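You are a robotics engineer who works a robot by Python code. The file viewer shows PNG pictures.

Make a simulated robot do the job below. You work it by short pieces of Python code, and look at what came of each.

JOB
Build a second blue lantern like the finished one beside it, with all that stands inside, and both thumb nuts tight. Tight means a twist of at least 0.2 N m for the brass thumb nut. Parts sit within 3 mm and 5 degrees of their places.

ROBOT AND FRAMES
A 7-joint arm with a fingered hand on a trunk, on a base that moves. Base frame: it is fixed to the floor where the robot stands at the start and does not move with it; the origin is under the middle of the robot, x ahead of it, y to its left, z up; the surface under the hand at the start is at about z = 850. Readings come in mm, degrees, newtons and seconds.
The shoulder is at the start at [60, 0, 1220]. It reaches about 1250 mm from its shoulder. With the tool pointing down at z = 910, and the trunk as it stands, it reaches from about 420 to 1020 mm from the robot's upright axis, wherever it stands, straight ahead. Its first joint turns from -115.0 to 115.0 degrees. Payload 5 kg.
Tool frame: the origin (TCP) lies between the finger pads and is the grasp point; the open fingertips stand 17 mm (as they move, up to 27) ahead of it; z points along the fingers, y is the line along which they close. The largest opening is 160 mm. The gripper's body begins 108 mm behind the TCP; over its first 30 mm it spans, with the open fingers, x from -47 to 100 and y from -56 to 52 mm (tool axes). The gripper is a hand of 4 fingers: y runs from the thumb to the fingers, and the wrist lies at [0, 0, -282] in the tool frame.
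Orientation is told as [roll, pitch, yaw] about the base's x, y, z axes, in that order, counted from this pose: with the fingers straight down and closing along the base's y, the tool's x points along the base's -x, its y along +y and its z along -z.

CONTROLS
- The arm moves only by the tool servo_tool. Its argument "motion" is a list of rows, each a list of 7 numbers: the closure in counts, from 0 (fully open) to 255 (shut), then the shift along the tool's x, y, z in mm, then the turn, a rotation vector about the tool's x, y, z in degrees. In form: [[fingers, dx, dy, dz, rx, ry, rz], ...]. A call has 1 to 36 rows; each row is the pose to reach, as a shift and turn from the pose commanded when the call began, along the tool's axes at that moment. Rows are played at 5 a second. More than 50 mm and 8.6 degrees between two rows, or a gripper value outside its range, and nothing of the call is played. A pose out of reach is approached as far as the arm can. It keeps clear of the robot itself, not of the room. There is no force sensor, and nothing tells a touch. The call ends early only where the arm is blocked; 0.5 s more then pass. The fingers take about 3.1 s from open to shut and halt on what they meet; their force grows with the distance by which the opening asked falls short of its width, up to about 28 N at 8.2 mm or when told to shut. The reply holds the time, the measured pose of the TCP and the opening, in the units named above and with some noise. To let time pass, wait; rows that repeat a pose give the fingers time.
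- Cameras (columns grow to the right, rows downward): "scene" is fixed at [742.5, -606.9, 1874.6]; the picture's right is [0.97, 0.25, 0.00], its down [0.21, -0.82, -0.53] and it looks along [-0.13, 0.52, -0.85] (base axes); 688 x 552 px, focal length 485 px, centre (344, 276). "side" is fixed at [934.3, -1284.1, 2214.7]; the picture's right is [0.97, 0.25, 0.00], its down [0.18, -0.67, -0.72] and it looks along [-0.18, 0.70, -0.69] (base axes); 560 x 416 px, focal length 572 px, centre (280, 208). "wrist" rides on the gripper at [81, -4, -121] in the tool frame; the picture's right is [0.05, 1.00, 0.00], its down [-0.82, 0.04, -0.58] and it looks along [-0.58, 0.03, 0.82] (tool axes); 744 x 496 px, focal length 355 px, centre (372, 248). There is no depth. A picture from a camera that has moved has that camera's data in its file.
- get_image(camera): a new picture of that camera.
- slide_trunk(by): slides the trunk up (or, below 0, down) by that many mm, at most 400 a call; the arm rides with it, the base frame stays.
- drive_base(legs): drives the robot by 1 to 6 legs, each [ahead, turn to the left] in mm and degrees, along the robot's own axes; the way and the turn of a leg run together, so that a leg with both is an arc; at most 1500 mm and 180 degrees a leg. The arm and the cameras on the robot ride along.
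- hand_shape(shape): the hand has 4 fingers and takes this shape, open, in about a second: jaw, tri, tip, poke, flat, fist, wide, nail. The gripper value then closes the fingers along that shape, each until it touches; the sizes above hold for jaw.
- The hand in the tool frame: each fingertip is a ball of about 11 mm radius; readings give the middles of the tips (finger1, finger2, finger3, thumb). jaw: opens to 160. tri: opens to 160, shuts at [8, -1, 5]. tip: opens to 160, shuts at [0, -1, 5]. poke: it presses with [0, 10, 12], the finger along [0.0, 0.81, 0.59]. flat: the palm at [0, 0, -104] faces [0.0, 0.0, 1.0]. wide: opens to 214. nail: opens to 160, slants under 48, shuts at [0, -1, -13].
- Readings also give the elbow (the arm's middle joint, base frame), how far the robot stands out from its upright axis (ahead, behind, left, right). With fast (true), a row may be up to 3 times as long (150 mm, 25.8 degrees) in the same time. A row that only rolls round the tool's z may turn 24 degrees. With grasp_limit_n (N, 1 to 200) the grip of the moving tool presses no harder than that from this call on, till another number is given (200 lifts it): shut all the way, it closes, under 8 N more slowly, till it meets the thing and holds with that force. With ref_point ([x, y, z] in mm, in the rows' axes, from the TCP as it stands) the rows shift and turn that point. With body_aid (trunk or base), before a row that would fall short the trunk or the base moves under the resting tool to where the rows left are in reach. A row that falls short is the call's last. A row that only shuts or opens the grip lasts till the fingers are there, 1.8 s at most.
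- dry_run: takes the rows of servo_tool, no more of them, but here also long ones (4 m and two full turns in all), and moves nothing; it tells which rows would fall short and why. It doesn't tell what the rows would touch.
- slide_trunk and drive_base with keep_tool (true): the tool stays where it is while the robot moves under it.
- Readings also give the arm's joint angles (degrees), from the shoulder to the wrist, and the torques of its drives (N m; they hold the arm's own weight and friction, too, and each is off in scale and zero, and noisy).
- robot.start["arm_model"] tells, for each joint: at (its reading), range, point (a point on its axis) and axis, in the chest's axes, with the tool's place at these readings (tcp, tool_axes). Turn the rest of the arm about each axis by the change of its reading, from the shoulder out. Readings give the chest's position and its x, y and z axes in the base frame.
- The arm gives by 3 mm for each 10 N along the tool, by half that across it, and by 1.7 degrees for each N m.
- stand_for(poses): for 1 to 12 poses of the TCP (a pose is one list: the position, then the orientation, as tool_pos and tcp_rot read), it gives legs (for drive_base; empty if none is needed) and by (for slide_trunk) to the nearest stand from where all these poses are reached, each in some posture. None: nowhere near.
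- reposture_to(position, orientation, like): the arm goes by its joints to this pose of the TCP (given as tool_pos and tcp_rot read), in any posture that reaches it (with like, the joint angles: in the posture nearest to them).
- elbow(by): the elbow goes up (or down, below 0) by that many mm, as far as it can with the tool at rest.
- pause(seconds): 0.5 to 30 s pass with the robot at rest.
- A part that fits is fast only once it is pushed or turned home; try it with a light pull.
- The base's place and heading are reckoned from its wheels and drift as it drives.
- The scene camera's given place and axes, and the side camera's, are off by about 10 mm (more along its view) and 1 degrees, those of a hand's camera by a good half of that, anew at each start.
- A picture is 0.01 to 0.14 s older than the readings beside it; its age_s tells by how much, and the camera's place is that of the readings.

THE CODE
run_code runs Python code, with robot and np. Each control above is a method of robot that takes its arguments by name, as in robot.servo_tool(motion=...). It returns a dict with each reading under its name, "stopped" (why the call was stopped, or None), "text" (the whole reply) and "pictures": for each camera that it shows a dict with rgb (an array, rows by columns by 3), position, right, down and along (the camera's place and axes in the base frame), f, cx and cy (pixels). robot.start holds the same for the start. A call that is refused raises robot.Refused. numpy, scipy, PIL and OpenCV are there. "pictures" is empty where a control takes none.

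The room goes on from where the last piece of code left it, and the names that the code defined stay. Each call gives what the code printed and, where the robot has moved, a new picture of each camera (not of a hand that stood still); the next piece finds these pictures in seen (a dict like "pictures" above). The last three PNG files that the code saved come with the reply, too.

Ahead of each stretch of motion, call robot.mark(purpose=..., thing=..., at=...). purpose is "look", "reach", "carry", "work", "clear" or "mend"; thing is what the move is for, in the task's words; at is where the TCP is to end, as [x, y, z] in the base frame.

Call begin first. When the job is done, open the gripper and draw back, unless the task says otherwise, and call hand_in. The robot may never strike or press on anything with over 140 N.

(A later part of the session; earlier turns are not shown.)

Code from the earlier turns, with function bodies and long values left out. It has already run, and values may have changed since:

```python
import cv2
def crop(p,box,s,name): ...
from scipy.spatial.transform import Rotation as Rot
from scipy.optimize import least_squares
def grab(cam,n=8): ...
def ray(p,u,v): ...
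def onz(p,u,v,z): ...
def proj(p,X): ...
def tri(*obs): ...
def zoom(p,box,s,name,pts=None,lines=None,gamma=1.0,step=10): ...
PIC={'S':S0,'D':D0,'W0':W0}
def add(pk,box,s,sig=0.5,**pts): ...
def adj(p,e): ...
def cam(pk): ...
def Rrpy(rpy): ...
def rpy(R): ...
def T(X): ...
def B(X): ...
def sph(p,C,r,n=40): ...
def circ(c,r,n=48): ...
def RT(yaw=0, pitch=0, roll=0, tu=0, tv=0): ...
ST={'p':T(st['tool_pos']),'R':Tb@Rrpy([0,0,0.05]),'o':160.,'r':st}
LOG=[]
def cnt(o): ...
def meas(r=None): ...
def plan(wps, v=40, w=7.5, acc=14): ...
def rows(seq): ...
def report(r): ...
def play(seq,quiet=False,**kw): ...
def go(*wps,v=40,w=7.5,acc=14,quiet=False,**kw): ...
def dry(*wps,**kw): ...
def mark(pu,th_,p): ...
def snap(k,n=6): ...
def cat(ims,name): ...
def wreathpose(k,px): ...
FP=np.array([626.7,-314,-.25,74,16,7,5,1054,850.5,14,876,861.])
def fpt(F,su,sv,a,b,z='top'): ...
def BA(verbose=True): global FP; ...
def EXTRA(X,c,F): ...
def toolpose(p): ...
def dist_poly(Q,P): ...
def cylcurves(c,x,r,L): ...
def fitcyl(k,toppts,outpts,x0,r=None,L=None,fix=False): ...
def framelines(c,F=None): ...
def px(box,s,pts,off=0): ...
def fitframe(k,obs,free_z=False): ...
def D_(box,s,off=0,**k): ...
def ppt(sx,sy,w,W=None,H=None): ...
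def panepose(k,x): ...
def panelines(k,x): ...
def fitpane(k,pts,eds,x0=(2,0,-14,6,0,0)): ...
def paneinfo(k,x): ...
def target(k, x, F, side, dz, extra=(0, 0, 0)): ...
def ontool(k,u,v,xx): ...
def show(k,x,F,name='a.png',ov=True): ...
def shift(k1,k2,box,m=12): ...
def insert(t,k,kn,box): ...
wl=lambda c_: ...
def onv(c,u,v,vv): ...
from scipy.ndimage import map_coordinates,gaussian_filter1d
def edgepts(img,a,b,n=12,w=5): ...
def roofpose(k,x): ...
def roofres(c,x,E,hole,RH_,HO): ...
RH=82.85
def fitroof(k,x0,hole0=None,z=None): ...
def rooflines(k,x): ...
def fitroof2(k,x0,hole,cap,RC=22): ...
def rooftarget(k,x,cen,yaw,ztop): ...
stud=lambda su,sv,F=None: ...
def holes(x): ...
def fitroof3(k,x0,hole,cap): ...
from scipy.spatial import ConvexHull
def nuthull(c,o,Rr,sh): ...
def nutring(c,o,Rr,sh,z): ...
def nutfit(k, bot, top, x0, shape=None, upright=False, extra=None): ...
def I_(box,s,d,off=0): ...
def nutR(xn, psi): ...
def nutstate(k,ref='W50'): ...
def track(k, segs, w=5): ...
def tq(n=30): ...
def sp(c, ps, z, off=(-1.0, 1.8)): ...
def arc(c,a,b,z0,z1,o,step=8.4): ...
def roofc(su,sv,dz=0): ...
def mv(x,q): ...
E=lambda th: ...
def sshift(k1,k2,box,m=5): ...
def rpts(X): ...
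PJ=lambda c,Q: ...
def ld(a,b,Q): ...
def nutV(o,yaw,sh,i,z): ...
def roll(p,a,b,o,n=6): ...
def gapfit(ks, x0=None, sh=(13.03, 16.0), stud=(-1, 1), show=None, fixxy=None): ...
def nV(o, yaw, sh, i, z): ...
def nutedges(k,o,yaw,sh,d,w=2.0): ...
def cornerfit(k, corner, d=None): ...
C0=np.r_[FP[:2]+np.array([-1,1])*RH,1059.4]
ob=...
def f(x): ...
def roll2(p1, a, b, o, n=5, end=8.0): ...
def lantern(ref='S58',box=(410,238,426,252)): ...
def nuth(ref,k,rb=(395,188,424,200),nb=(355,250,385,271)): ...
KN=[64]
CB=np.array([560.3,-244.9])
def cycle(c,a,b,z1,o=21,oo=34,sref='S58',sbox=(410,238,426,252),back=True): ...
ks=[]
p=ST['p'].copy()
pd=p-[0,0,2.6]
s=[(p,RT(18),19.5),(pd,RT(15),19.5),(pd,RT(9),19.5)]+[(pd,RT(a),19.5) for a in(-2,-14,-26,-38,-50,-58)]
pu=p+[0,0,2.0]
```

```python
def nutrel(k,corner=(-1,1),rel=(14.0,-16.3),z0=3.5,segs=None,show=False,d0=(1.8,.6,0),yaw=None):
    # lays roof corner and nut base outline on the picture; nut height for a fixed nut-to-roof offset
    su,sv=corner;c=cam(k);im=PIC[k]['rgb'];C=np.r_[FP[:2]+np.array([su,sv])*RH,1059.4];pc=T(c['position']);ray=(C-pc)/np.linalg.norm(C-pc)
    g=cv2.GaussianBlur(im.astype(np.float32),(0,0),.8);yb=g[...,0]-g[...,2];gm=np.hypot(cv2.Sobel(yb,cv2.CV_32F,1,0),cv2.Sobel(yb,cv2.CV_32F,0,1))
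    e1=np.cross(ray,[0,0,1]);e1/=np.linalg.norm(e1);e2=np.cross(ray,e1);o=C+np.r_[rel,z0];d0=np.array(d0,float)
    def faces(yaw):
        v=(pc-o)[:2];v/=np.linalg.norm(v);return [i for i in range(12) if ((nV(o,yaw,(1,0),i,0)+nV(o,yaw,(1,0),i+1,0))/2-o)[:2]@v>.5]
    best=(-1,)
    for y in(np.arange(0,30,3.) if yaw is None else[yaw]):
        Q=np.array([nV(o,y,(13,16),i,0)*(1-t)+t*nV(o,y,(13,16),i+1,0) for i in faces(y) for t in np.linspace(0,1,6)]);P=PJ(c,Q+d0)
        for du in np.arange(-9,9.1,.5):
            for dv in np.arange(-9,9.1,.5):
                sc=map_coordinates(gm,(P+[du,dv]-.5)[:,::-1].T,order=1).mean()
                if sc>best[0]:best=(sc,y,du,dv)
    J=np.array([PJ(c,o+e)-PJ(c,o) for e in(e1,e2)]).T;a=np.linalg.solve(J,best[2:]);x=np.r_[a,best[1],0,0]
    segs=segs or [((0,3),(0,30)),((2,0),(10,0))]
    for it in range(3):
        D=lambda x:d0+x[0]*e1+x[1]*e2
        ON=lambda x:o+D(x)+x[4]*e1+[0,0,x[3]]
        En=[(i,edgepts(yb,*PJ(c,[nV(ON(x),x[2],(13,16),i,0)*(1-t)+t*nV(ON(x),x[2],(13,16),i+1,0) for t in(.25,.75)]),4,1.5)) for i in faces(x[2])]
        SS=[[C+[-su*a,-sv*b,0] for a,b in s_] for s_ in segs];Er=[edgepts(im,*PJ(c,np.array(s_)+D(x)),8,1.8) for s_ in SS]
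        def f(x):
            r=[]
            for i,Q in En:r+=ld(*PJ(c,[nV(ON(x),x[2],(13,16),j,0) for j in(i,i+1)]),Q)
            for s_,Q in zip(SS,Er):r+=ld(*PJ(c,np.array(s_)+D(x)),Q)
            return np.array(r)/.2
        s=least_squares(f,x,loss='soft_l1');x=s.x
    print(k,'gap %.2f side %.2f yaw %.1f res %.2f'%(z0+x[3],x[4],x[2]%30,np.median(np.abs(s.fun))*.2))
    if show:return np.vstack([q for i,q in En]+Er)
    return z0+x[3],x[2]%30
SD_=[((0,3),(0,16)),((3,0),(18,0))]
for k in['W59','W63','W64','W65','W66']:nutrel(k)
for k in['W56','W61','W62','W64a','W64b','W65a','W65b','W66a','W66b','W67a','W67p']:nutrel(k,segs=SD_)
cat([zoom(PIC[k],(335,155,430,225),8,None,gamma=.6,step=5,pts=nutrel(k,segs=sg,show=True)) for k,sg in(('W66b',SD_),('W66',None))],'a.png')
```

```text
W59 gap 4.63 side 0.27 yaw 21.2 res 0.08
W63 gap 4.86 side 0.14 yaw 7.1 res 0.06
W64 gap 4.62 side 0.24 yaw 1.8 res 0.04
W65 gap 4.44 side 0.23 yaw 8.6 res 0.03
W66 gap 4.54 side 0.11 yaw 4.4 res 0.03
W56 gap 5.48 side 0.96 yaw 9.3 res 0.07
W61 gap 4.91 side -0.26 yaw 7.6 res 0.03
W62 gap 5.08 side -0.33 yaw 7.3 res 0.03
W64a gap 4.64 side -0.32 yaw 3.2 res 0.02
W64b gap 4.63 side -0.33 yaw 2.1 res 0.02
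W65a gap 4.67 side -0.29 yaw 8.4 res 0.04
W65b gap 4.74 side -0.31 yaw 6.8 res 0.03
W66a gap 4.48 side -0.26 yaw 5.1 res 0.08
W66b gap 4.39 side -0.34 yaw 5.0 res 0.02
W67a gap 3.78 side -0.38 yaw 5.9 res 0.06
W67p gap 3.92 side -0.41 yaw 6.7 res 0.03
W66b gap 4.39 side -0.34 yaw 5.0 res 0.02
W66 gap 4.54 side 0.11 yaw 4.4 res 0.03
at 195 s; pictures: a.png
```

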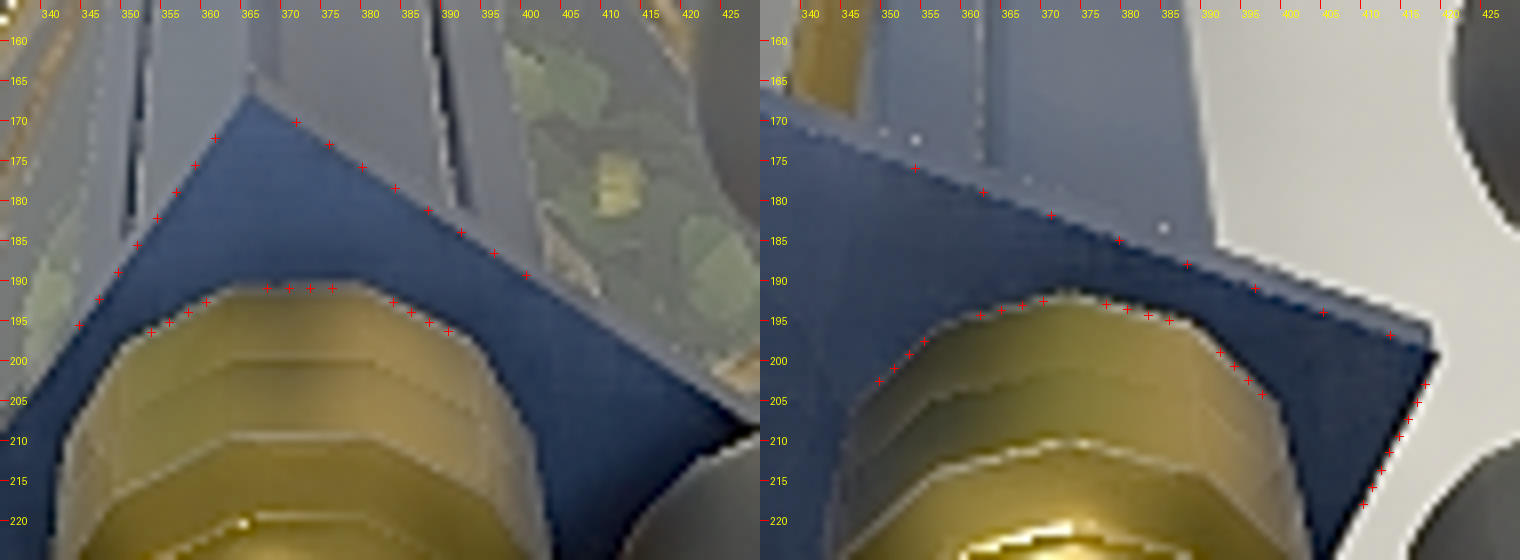

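```python
def ell(c,o,R_,h_):
    a,b=np.meshgrid(np.linspace(0,2*np.pi,90),np.linspace(0,np.pi/2,20));P=PJ(c,np.c_[R_*(np.cos(b)*np.cos(a)).ravel(),R_*(np.cos(b)*np.sin(a)).ravel(),h_*np.sin(b).ravel()]+o);h=ConvexHull(P).vertices;return P[np.r_[h,h[0]]]
def ring(c,o,R_,z):
    a=np.linspace(0,2*np.pi,60);return PJ(c,o+np.c_[R_*np.cos(a),R_*np.sin(a),0*a+z])
ims=[]
for k,box in(('W66b',(290,250,510,496)),('W58',(140,280,360,496))):
    c=cam(k);o=np.r_[FP[:2]+[2.5,.5],1059.4]
    ims.append(zoom(PIC[k],box,4,None,gamma=.6,step=20,lines=[ell(c,o,52,35),ring(c,o,22,59),ring(c,o,22,64),ring(c,o,17,33)]))
cat(ims,'a.png')
def clear3(ps,tcp,tip,o,R_=52,h_=35,sx=-1):
    a,b=np.meshgrid(np.linspace(0,2*np.pi,360),np.linspace(0,np.pi/2,60));S=np.c_[R_*(np.cos(b)*np.cos(a)).ravel(),R_*(np.cos(b)*np.sin(a)).ravel(),h_*np.sin(b).ravel()]+o
    return min(np.linalg.norm(S-(tcp+RT(ps)@(np.array([30.3*sx,tip,6])+t*np.array([0,.81,-.59]))),axis=1).min() for t in(0,8,16,24,32))-11.5
for ps in(-55,-58,-62,-66,-70,-80,-90):print(ps,[round(clear3(ps,np.array([559.8,-246.8,z]),y,np.r_[FP[:2]+[2,.3],1059.4]),1) for z in(1080,1078.5) for y in(16,20,28)])
```

```text
-55 [np.float64(3.4), np.float64(3.4), np.float64(4.1), np.float64(2.9), np.float64(2.9), np.float64(3.6)]
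-58 [np.float64(2.7), np.float64(2.5), np.float64(2.6), np.float64(2.2), np.float64(1.9), np.float64(2.1)]
-62 [np.float64(2.0), np.float64(1.4), np.float64(0.8), np.float64(1.5), np.float64(0.8), np.float64(0.2)]
-66 [np.float64(1.6), np.float64(0.5), np.float64(-0.9), np.float64(1.0), np.float64(-0.1), np.float64(-1.5)]
-70 [np.float64(1.3), np.float64(-0.1), np.float64(-2.3), np.float64(0.6), np.float64(-0.7), np.float64(-2.9)]
-80 [np.float64(0.2), np.float64(-1.5), np.float64(-4.6), np.float64(-0.7), np.float64(-2.3), np.float64(-5.5)]
-90 [np.float64(-0.4), np.float64(-2.5), np.float64(-6.3), np.float64(-1.5), np.float64(-3.5), np.float64(-7.3)]
at 195 s; pictures: a.png
```

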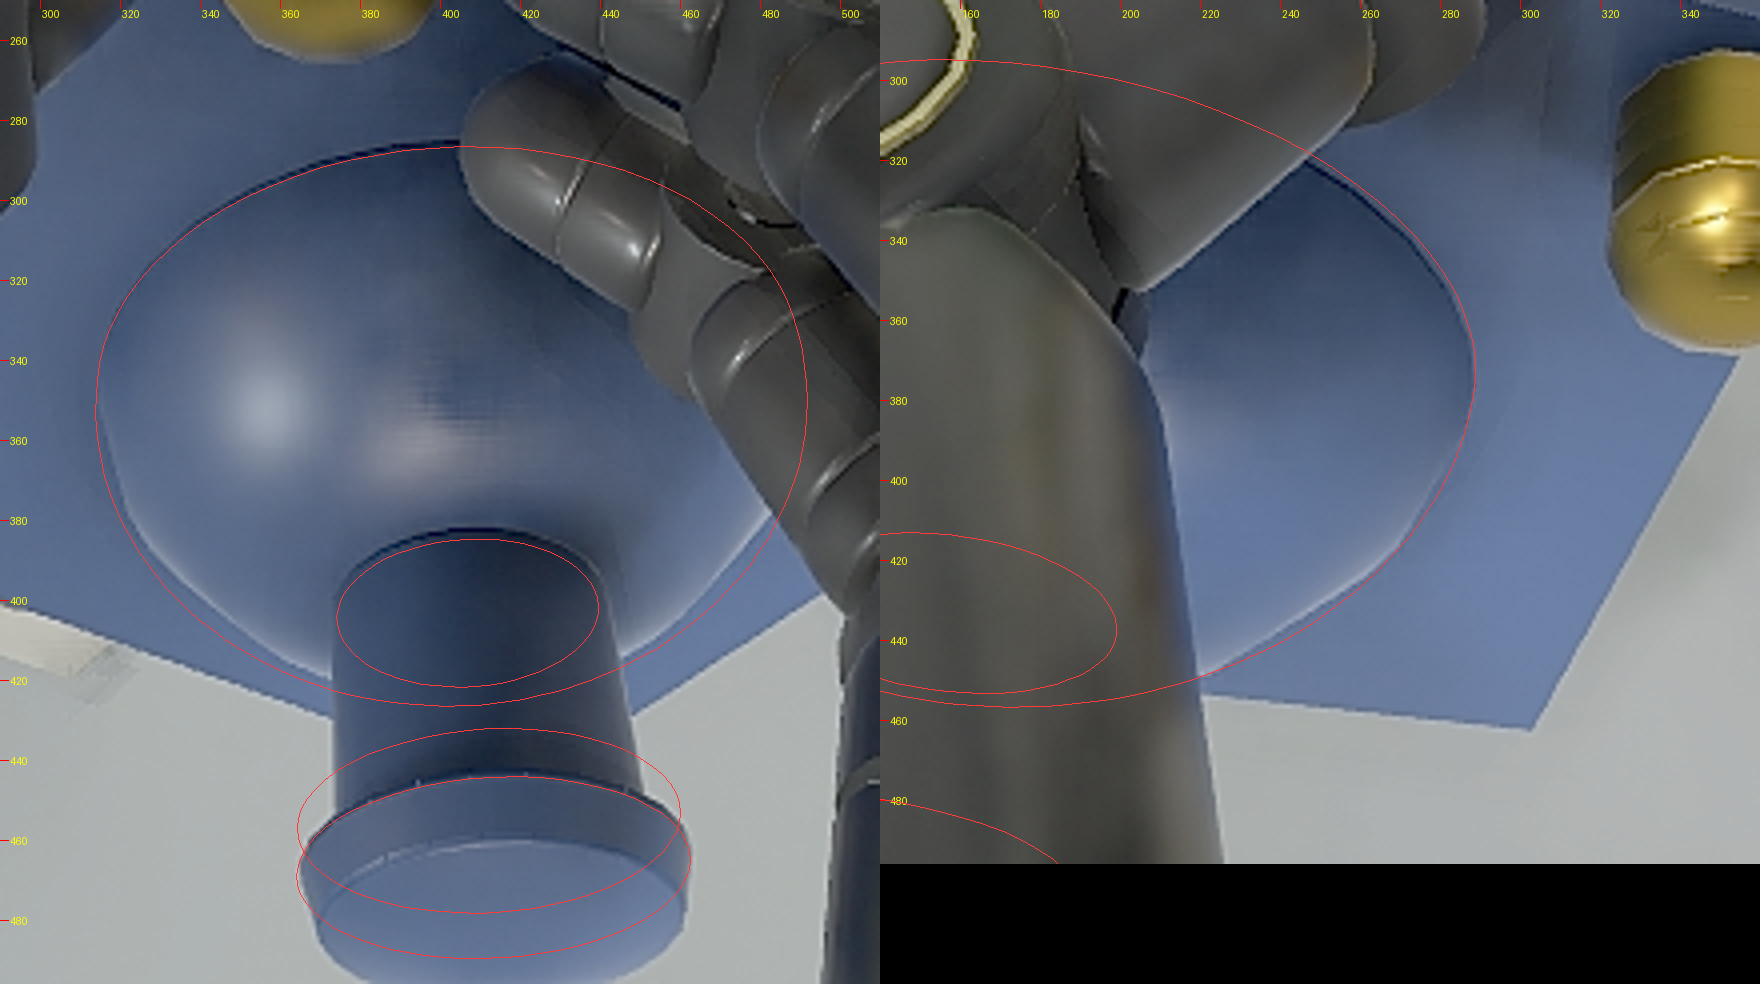

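```python
def back(c,b,a,z,oo=34):
    play(roll2(np.r_[c,z],b,a,oo),quiet=True)
def stroke(c,a,b,z,o=20.5,push=1.0,sref='S58',sbox=(410,238,426,252),oo=34,**kw):
    p=ST['p'].copy();pd=p-[0,0,push];k='W%d'%KN[0];KN[0]+=1
    s=[(p,RT(a),o),(pd,RT(a-7),o)]+[(pd,RT(x),o) for x in np.linspace(a-7,b+8,5)[1:]]+[(pd,RT(b),o)]
    r=play(s,quiet=True);snap(k+'a',3);print(k,'turned: tau7',r['joint torques'][6],'rerr',round(Rot.from_matrix(meas()[1]@ST['R'].T).as_rotvec(degrees=True)[2],2),r['fingertips'][1],r['fingertips'][3],'lantern',lantern(sref,sbox))
    r=play([(pd,RT(b),oo)],quiet=True);sh=lantern(sref,sbox);snap(k+'b',4);print('   released',r['fingertips'][1],r['fingertips'][3],'lantern',sh,'z',r['tool_pos'][2])
    if r['fingertips'][3][1]>-26.5 or np.abs(sh).max()>1.2: raise RuntimeError('check')
    return k
p=np.r_[CB,1080.0]
play([(p,RT(-58),19.5),(p,RT(-58),34)],quiet=True);print(ST['r']['fingertips'],lantern());snap('W67b');nutrel('W67b',segs=SD_)
assert ST['r']['fingertips'][3][1]<-26.5 and np.abs(lantern()).max()<1.2
back(CB,-58,22,1080.0);PIC['S67']=grab('scene',6);snap('W67');nutrel('W67');print(lantern())
zoom(PIC['S67'],(320,220,420,300),10,'a.png',gamma=.7)
assert np.abs(lantern()).max()<.6
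KN[0]=68
for i in range(4):
    k=stroke(CB,22,-61,1080.0);nutrel(k+'b',segs=SD_)
    back(CB,-61,22,1080.0);snap(k,4);nutrel(k)
print(ST['r']['time'])
```

```text
[[30.7, 26.3, 6.5], [-0.4, 27.8, 6.1], [-30.2, 27.3, 5.8], [-0.5, -29.4, 3.6]] [0.   0.12]
W67b gap 3.83 side -0.43 yaw 6.5 res 0.04
W67 gap 4.51 side 0.07 yaw 5.9 res 0.05
[0.   0.12]
W68 turned: tau7 0.08 rerr -0.2 [0.3, 22.4, 5.7] [0.5, -21.4, 4.4] lantern [0.   0.12]
   released [0.2, 28.9, 6.6] [0.2, -29.8, 4.4] lantern [0.   0.12] z 1078.2
W68b gap 3.68 side -0.45 yaw 26.6 res 0.04
W68 gap 4.11 side 0.15 yaw 26.2 res 0.05
W69 turned: tau7 0.2 rerr 0.0 [-0.4, 22.4, 7.5] [-0.5, -23.0, 4.5] lantern [0.   0.12]
   released [0.3, 28.2, 6.2] [0.0, -28.9, 4.2] lantern [0.   0.12] z 1080.8
W69b gap 3.50 side -0.45 yaw 4.2 res 0.02
W69 gap 4.03 side 0.09 yaw 4.3 res 0.05
W70 turned: tau7 0.06 rerr -0.1 [0.1, 22.2, 7.5] [0.2, -23.3, 4.4] lantern [0. 0.]
   released [0.3, 30.9, 6.9] [-0.3, -30.0, 3.4] lantern [0.   0.12] z 1078.7
W70b gap 3.27 side -0.44 yaw 24.7 res 0.03
W70 gap 4.18 side -0.09 yaw 25.3 res 0.02
W71 turned: tau7 0.19 rerr -0.0 [-0.2, 23.1, 6.7] [0.1, -21.3, 4.6] lantern [0.   0.12]
   released [0.1, 28.4, 6.2] [0.5, -30.2, 4.2] lantern [0. 0.] z 1079.5
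W71b gap 3.02 side -0.47 yaw 4.6 res 0.04
W71 gap 3.78 side -0.01 yaw 6.1 res 0.03
218.6
at 219 s; pictures: scene, wrist, side, a.png
```

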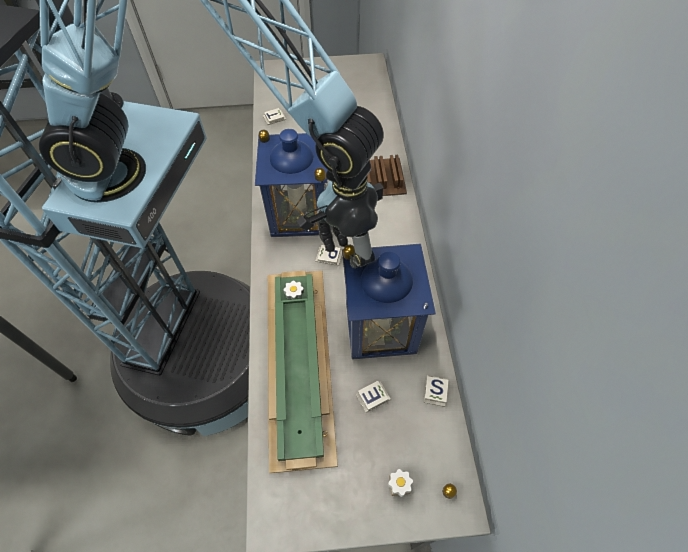

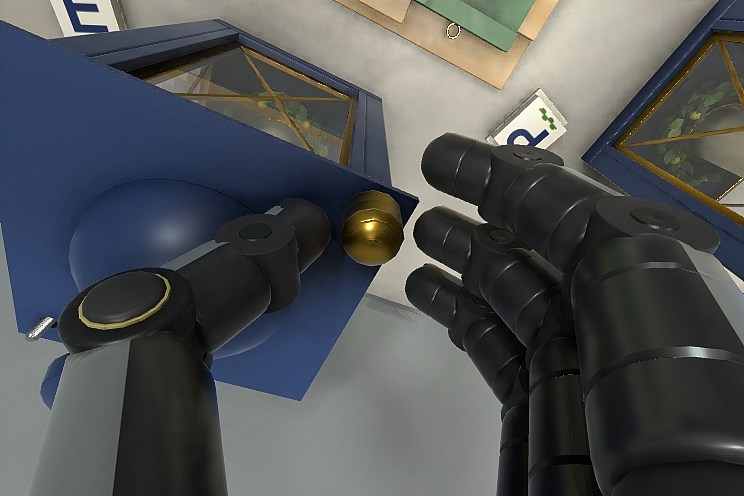

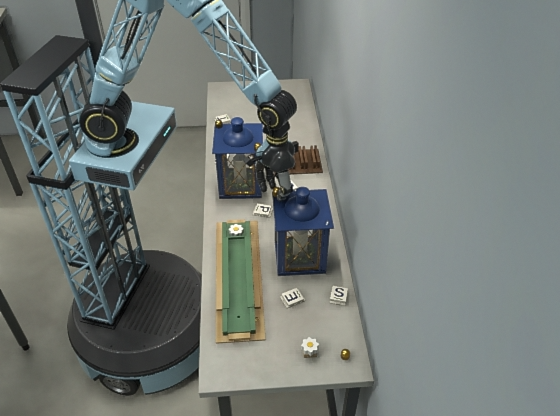

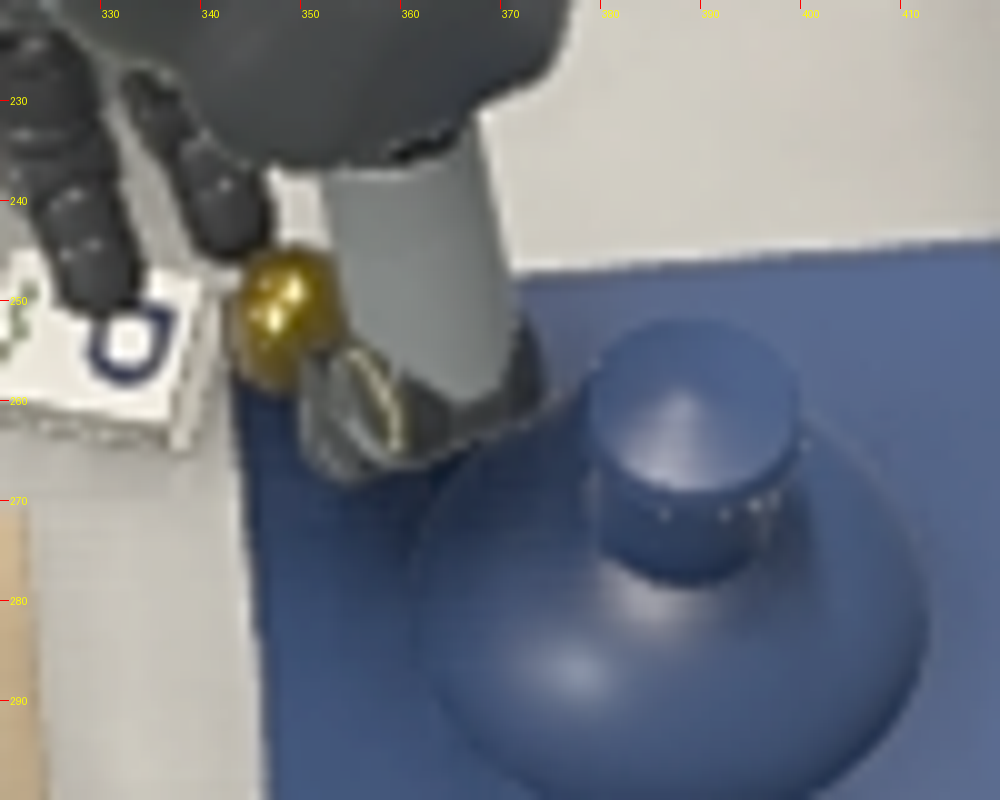

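```python
a=22
for i in range(8):
    k=stroke(CB,a,-61,1080.0,push=.6);g,y=nutrel(k+'b',segs=SD_,z0=2.0);t7=LOG[-2][1]['joint torques'][6]
    a=25;back(CB,-61,a,1080.0);snap(k,4);nutrel(k,z0=2.5)
    if np.abs(lantern()).max()>.6 or t7>.36 or g<.9:break
print(ST['r']['time'],lantern())
cat([zoom(PIC[q],(335,155,430,275),7,None,gamma=.6) for q in(k+'b',k)],'a.png')
```

```text
W72 turned: tau7 0.14 rerr -0.2 [0.0, 22.6, 6.7] [-1.1, -23.9, 4.9] lantern [0. 0.]
   released [0.2, 27.5, 7.0] [-0.3, -30.2, 3.2] lantern [0. 0.] z 1079.1
W72b gap 2.73 side -0.50 yaw 22.4 res 0.04
W72 gap 3.53 side 0.00 yaw 24.3 res 0.04
W73 turned: tau7 0.1 rerr -0.3 [0.0, 22.1, 6.4] [0.6, -22.7, 4.2] lantern [0. 0.]
   released [0.1, 27.5, 6.6] [0.0, -28.7, 3.5] lantern [0. 0.] z 1079.4
W73b gap 2.49 side -0.45 yaw 3.3 res 0.07
W73 gap 3.34 side 0.14 yaw 3.5 res 0.06
W74 turned: tau7 0.12 rerr -0.1 [-0.2, 22.2, 7.6] [-0.4, -23.2, 4.0] lantern [0. 0.]
   released [0.5, 27.4, 6.5] [0.0, -28.7, 4.2] lantern [0. 0.] z 1079.5
W74b gap 2.26 side -0.46 yaw 7.1 res 0.06
W74 gap 3.08 side 0.06 yaw 7.9 res 0.04
W75 turned: tau7 0.27 rerr -0.1 [-0.5, 21.5, 6.9] [0.1, -23.6, 2.7] lantern [0. 0.]
   released [0.4, 26.5, 5.9] [0.4, -29.1, 3.6] lantern [0. 0.] z 1080.4
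W75b gap 2.17 side -0.50 yaw 9.4 res 0.08
W75 gap 3.01 side 0.07 yaw 9.0 res 0.08
W76 turned: tau7 0.11 rerr -0.0 [-0.5, 22.7, 5.8] [0.2, -21.8, 3.2] lantern [0. 0.]
   released [0.3, 27.9, 6.2] [0.1, -29.7, 4.3] lantern [0. 0.] z 1080.1
W76b gap 1.89 side -0.52 yaw 26.6 res 0.05
W76 gap 2.65 side 0.13 yaw 26.7 res 0.04
W77 turned: tau7 0.11 rerr 0.1 [-0.6, 21.7, 6.9] [-0.1, -23.6, 4.2] lantern [0. 0.]
   released [-0.4, 27.3, 6.4] [0.6, -29.2, 3.7] lantern [0. 0.] z 1080.7
W77b gap 1.76 side -0.53 yaw 4.5 res 0.07
W77 gap 2.60 side 0.05 yaw 6.6 res 0.03
W78 turned: tau7 0.17 rerr -0.4 [-0.5, 22.6, 6.2] [0.2, -22.7, 3.9] lantern [0. 0.]
   released [0.5, 28.1, 5.6] [0.0, -28.8, 3.9] lantern [0. 0.] z 1080.3
W78b gap 1.57 side -0.50 yaw 12.7 res 0.06
W78 gap 2.39 side 0.01 yaw 12.5 res 0.02
W79 turned: tau7 0.16 rerr -0.1 [-0.3, 22.2, 6.6] [-0.8, -22.6, 4.3] lantern [0. 0.]
   released [-0.4, 27.8, 7.6] [0.2, -30.1, 4.1] lantern [0. 0.] z 1080.4
W79b gap 1.28 side -0.50 yaw 0.0 res 0.02
W79 gap 2.20 side 0.05 yaw 29.2 res 0.05
261.8 [0. 0.]
at 262 s; pictures: scene, wrist, side, a.png
```

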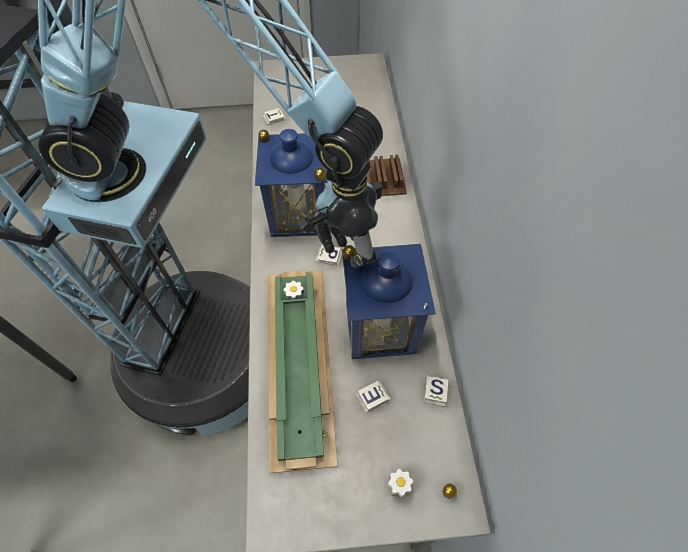

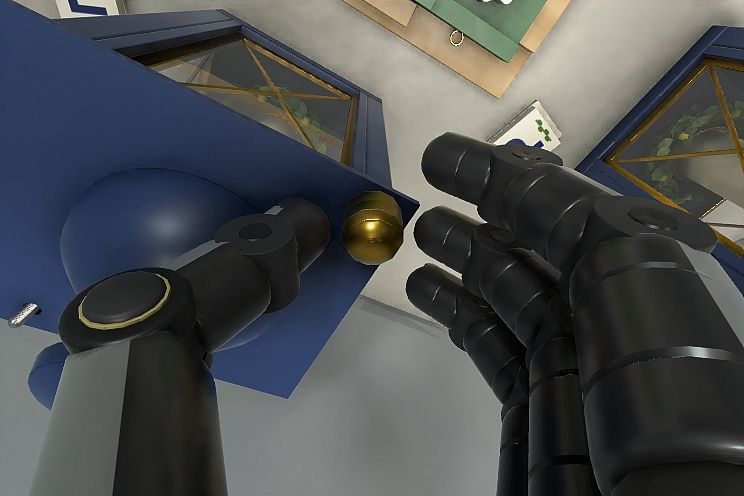

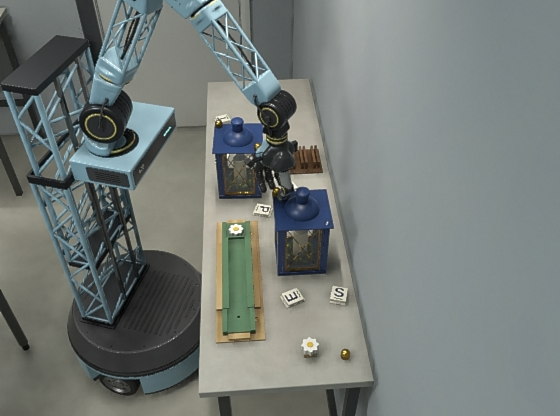

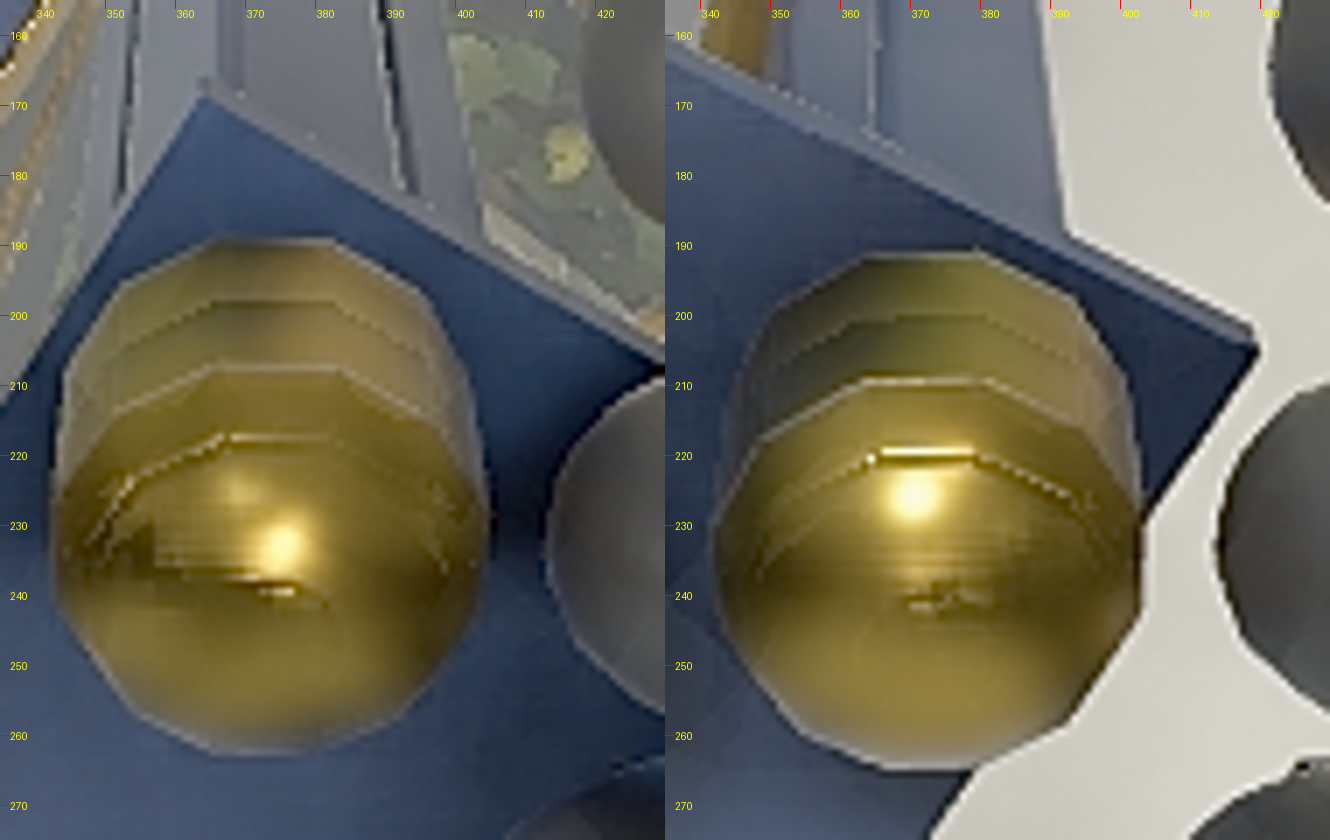

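```python
REL=(14.5,-16.1)
for i in range(2):
    k=stroke(CB,25,-61,1080.0,push=.6,o=20);g,y=nutrel(k+'b',rel=REL,segs=SD_,z0=1.0);t7=LOG[-2][1]['joint torques'][6]
    back(CB,-61,25,1079.6);snap(k,4);nutrel(k,rel=REL,z0=1.0)
    if np.abs(lantern()).max()>.6 or t7>.36:break
def yerr(): return round(Rot.from_matrix(meas()[1]@ST['R'].T).as_rotvec(degrees=True)[2],2)
def stroke3(a,b,o=20,push=.4,n=3,sref='S58',sbox=(410,238,426,252),grip=True,tmax=.36):
    p=ST['p'].copy();pd=p-[0,0,push];k='W%d'%KN[0];KN[0]+=1;ang=np.linspace(a,b,n+1)
    for j in range(n):
        a0,a1=ang[j:j+2];s=([(p,RT(a),o)] if j==0 and grip else[])+[(pd,RT(a0+(a1-a0)*t),o) for t in((.28,.66,1) if a0-a1>9 else(.5,1))]
        r=play(s,quiet=True);snap(k+'s%d'%j,3);sh=lantern(sref,sbox);t7=r['joint torques'][6]
        print(k,'psi %.0f'%a1,'tau7',t7,'yerr',yerr(),r['fingertips'][1],r['fingertips'][3],'lantern',sh)
        if t7>tmax or np.abs(sh).max()>.6:return k,a1,True
    return k,b,False
def release(ps,sref='S58',sbox=(410,238,426,252),oo=34):
    r=play([(ST['p'],RT(ps),oo)],quiet=True);sh=lantern(sref,sbox);print('   released',r['fingertips'][1],r['fingertips'][3],'lantern',sh)
    if r['fingertips'][3][1]>-26.5 or np.abs(sh).max()>1.2: raise RuntimeError('check')
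k,ps,hit=stroke3(25,-61)
nutrel(k+'s2' if not hit else k+'s0',rel=REL,segs=SD_,z0=.6)
```

```text
W80 turned: tau7 0.18 rerr -0.1 [0.2, 22.3, 7.2] [-0.8, -23.8, 3.6] lantern [0. 0.]
   released [-0.1, 28.1, 6.0] [0.3, -29.1, 3.3] lantern [0. 0.] z 1078.9
W80b gap 0.98 side 0.02 yaw 4.8 res 0.06
W80 gap 0.93 side -0.01 yaw 5.2 res 0.03
W81 turned: tau7 0.2 rerr -0.2 [0.4, 23.8, 6.4] [0.6, -22.1, 3.4] lantern [0. 0.]
   released [0.0, 27.8, 7.3] [0.0, -30.1, 3.7] lantern [0. 0.] z 1079.1
W81b gap 0.83 side 0.00 yaw 22.7 res 0.05
W81 gap 0.57 side -0.01 yaw 24.3 res 0.04
W82 psi -4 tau7 0.15 yerr -0.13 [0.3, 21.9, 6.4] [0.1, -21.9, 4.0] lantern [0. 0.]
W82 psi -32 tau7 0.18 yerr 0.03 [0.3, 21.9, 6.4] [0.5, -22.9, 3.8] lantern [0. 0.]
W82 psi -61 tau7 0.07 yerr 0.2 [0.3, 21.9, 6.4] [-0.7, -23.6, 3.5] lantern [0. 0.]
W82s2 gap 0.64 side 0.03 yaw 13.2 res 0.03
at 277 s; pictures: scene, wrist, side
```

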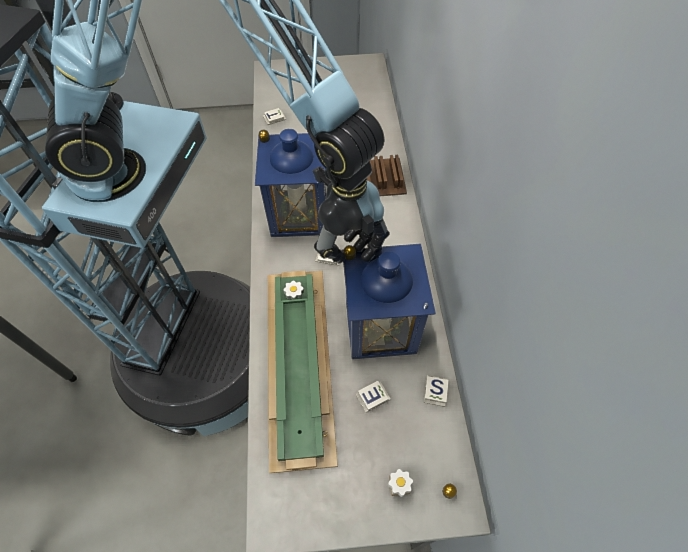

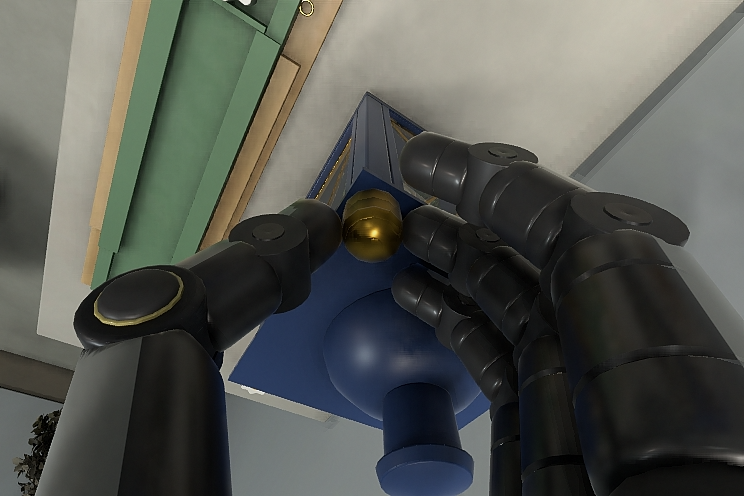

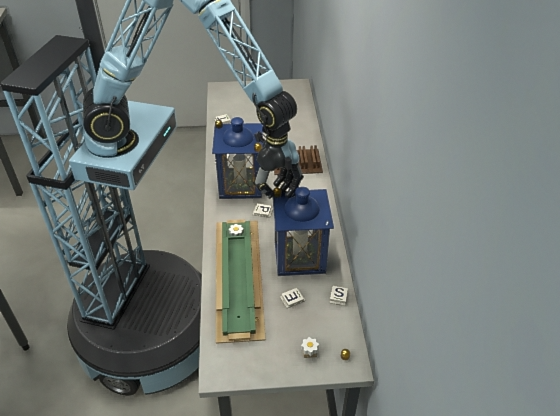

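```python
def lag(k,ps,segs=SD_,**kw):
    g,y=nutrel(k,segs=segs,**kw);l=(y-ps+15)%30-15;print('      lag %.1f'%l);return g,l
for j,ps in enumerate((-3.7,-32.3,-61)):lag('W82s%d'%j,ps,segs=[((0,3),(0,16)),((2,0),(9,0))],rel=REL,z0=.6)
release(-61);snap('W82b');lag('W82b',-61,rel=REL,z0=.6)
back(CB,-61,25,1079.4);snap('W82');lag('W82',25,segs=None,rel=REL,z0=.6)
k,ps,hit=stroke3(25,-61)
for j,q in enumerate((-3.7,-32.3,-61)):
    if k+'s%d'%j in PIC:lag(k+'s%d'%j,q,segs=[((0,3),(0,16)),((2,0),(9,0))],rel=REL,z0=.4)
```

```text
W82s0 gap 0.49 side -0.08 yaw 27.6 res 0.04
      lag 1.3
W82s1 gap 0.18 side -0.28 yaw 3.3 res 0.05
      lag 5.6
W82s2 gap 0.70 side 0.05 yaw 13.0 res 0.03
      lag 14.0
   released [0.8, 27.8, 7.4] [0.3, -28.6, 4.3] lantern [0.   0.12]
W82b gap 0.72 side 0.01 yaw 13.7 res 0.02
      lag 14.7
W82 gap 0.51 side 0.07 yaw 12.5 res 0.05
      lag -12.5
W83 psi -4 tau7 0.23 yerr 0.07 [0.2, 23.4, 6.4] [0.3, -21.8, 2.1] lantern [0.   0.12]
W83 psi -32 tau7 0.09 yerr -0.17 [0.2, 23.4, 6.4] [-0.6, -22.7, 4.2] lantern [0.12 0.12]
W83 psi -61 tau7 0.09 yerr -0.4 [0.2, 23.4, 6.4] [-0.6, -22.7, 4.2] lantern [0.   0.12]
W83s0 gap 0.07 side 0.25 yaw 22.7 res 0.08
      lag -3.6
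W83s1 gap 0.54 side 0.30 yaw 4.3 res 0.09
      lag 6.6
W83s2 gap 0.90 side 0.17 yaw 4.1 res 0.07
      lag 5.1
at 283 s; pictures: scene, wrist, side
```

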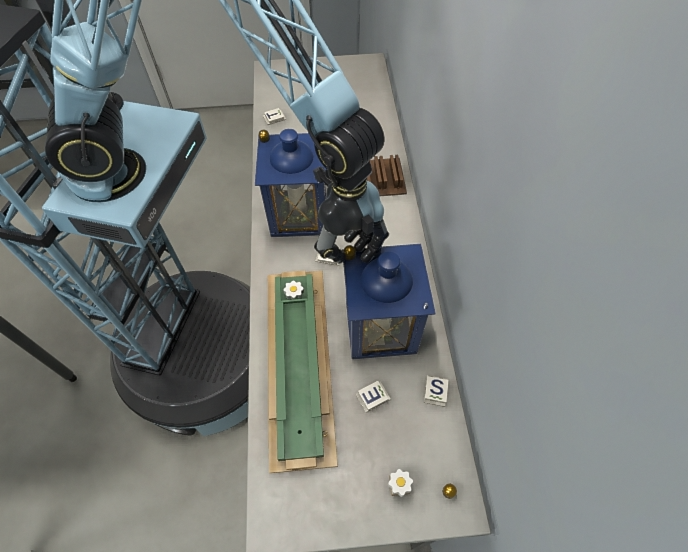

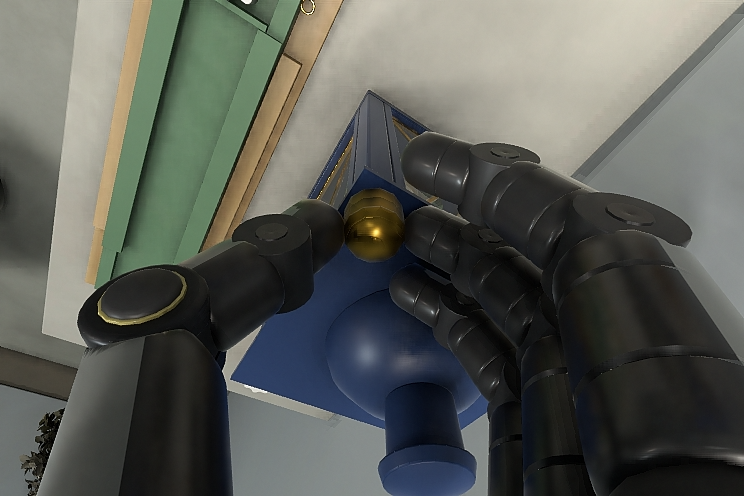

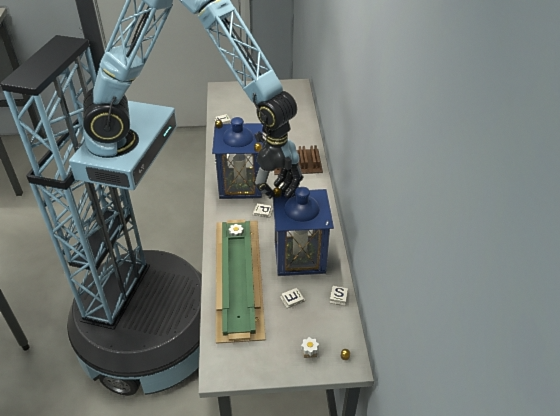

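```python
release(-61);snap('W83b');lag('W83b',-61,rel=REL,z0=.4)
back(CB,-61,25,1079.2);snap('W83');lag('W83',25,segs=None,rel=REL,z0=.4)
PIC['S83']=grab('scene',8)
for n,b in dict(FLroof=(410,238,426,252),FRroof=(428,306,440,318),stud=(421,300,430,311),baseNR=(346,350,360,364),baseFR=(410,346,422,358)).items():print(n,sshift('S58','S83',b))
cat([zoom(PIC[q],(335,155,430,275),7,None,gamma=.6) for q in('W83b','W83')],'a.png')
```

```text
released [0.5, 27.6, 6.8] [0.5, -30.0, 4.1] lantern [0.   0.12]
W83b gap 0.83 side 0.16 yaw 3.5 res 0.07
      lag 4.5
W83 gap 0.26 side 0.08 yaw 4.8 res 0.01
      lag 9.8
FLroof (np.float64(0.0), np.float64(0.125), 0.997)
FRroof (np.float64(-0.125), np.float64(0.125), 0.995)
stud (np.float64(0.0), np.float64(0.0), 0.996)
baseNR (np.float64(0.0), np.float64(0.0), 0.998)
baseFR (np.float64(0.0), np.float64(0.0), 0.998)
at 286 s; pictures: scene, wrist, side, a.png
```

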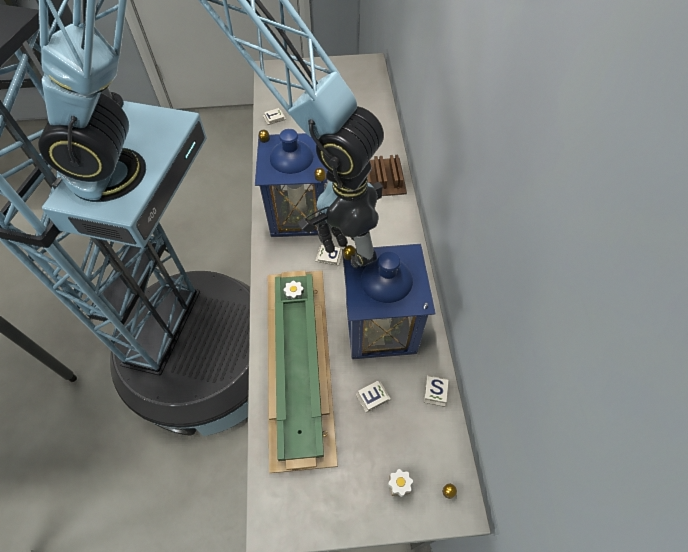

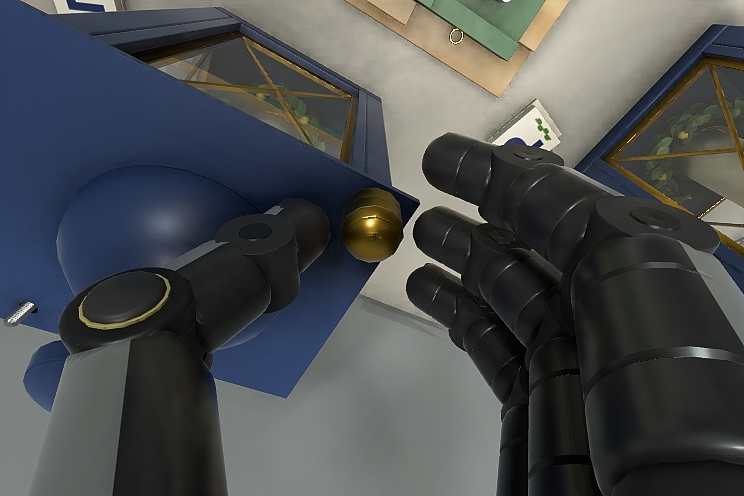

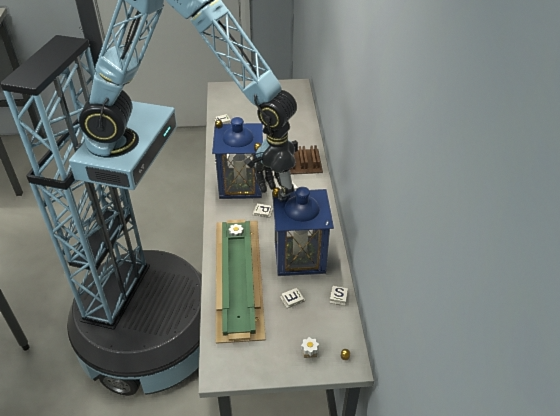

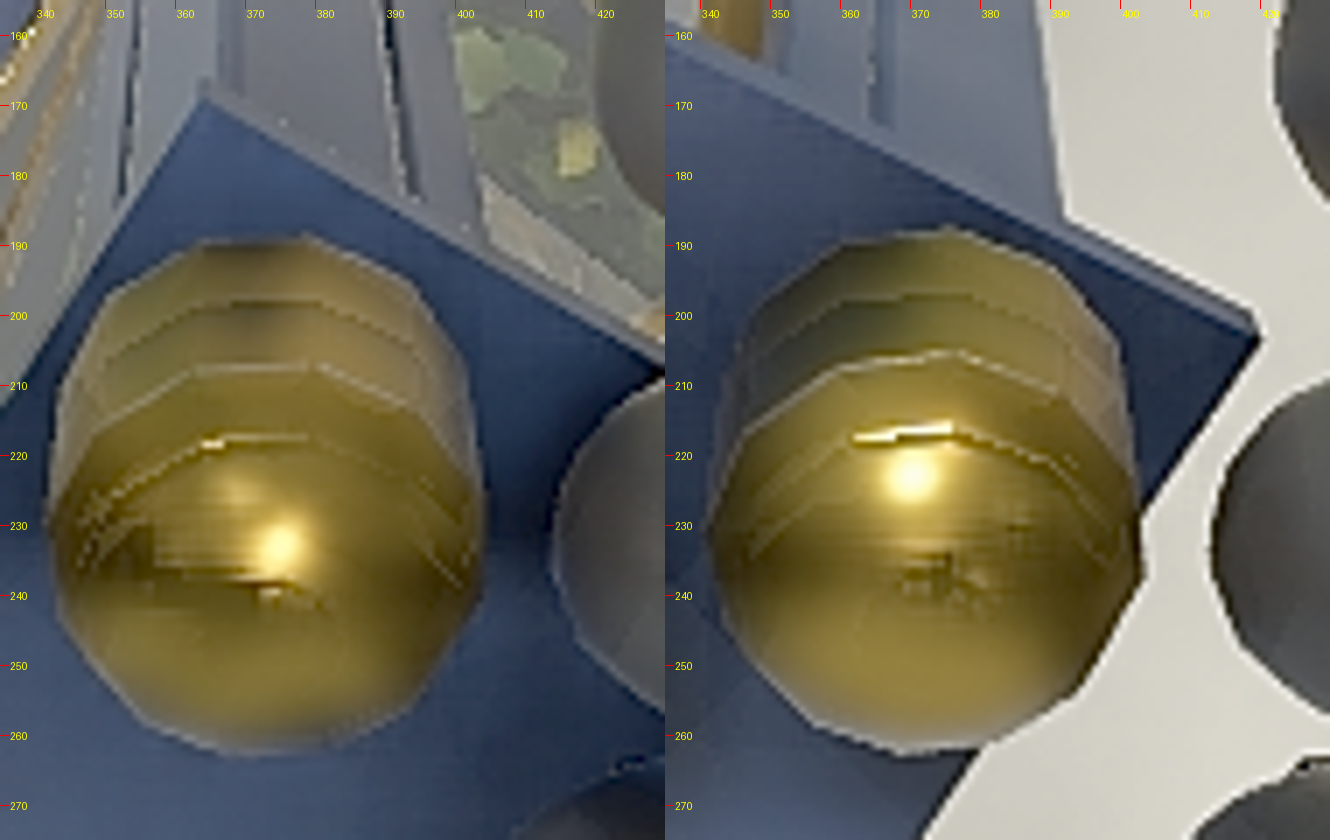

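```python
def fp(c,ps,z,oy=1.5): 
    R=RT(ps);return np.r_[c,z]-R@np.array([0,oy,0]),R
def firm(c,ps,z,o=16):
    p,R=fp(c,ps,z);play([(p,R,ST['o']),(p,R,o)],quiet=True)
def step(c,ps0,ps1,z,tag,o=16,segs=None,sref='S58',sbox=(410,238,426,252),**kw):
    n=int(np.ceil(abs(ps1-ps0)/4.5));r=play([fp(c,x,z)+(o,) for x in np.linspace(ps0,ps1,n+1)[1:]],quiet=True);t=[r['joint torques'][6]];ye=[yerr()]
    r=robot.pause(seconds=.5);ST['r']=r;t.append(r['joint torques'][6]);ye.append(yerr());snap(tag,3);sh=lantern(sref,sbox)
    print('psi',ps1,'tau7',t,'yerr',ye,r['fingertips'][1],r['fingertips'][3],'open',r['opening'],'lantern',sh);lag(tag,ps1,segs=segs,**kw);return np.mean(t),sh
firm(CB,25,1077.4);r=robot.pause(seconds=1);ST['r']=r;snap('W84');print(r['joint torques'][6],yerr(),r['fingertips'],r['opening'],lantern(),r['tool_pos'][2]);lag('W84',25,segs=None,rel=REL,z0=.4)
ps=25
if np.abs(lantern()).max()<1:
  for j in range(4):
    t,sh=step(CB,ps,ps-8,1077.4,'W84s%d'%j,rel=REL,z0=.4);ps-=8
    if t>.42 or np.abs(sh).max()>.6:break
cat([zoom(PIC[q],(335,155,430,275),7,None,gamma=.6) for q in('W84','W84s%d'%j)],'a.png')
```

```text
0.09 -0.2 [[29.8, 15.2, 3.8], [-0.3, 24.6, 6.9], [-30.3, 14.8, 4.2], [-0.2, -20.7, 2.6]] 19.6 [0. 0.] 1078.3
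W84 gap 0.75 side -0.12 yaw 3.9 res 0.06
      lag 8.9
psi 17 tau7 [0.17, 0.34] yerr [np.float64(0.2), np.float64(0.2)] [-0.5, 24.0, 7.0] [-0.4, -20.3, 2.9] open 19.0 lantern [0.   0.12]
W84s0 gap 1.24 side -0.53 yaw 4.7 res 0.09
      lag -12.3
psi 9 tau7 [0.26, 0.19] yerr [np.float64(0.3), np.float64(0.3)] [0.3, 23.2, 6.5] [0.1, -20.9, 2.9] open 19.2 lantern [0.   0.12]
W84s1 gap 0.35 side 0.05 yaw 4.8 res 0.07
      lag -4.2
psi 1 tau7 [0.19, 0.24] yerr [np.float64(0.1), np.float64(0.1)] [0.3, 23.2, 6.5] [-0.3, -21.5, 3.9] open 18.4 lantern [0.   0.12]
W84s2 gap 0.31 side 0.19 yaw 4.7 res 0.00
      lag 3.7
psi -7 tau7 [0.17, 0.22] yerr [np.float64(0.4), np.float64(0.4)] [0.3, 23.2, 6.5] [-0.3, -21.5, 3.9] open 18.2 lantern [0.   0.12]
W84s3 gap 0.31 side 0.21 yaw 2.7 res 0.06
      lag 9.7
at 294 s; pictures: scene, wrist, side, a.png
```

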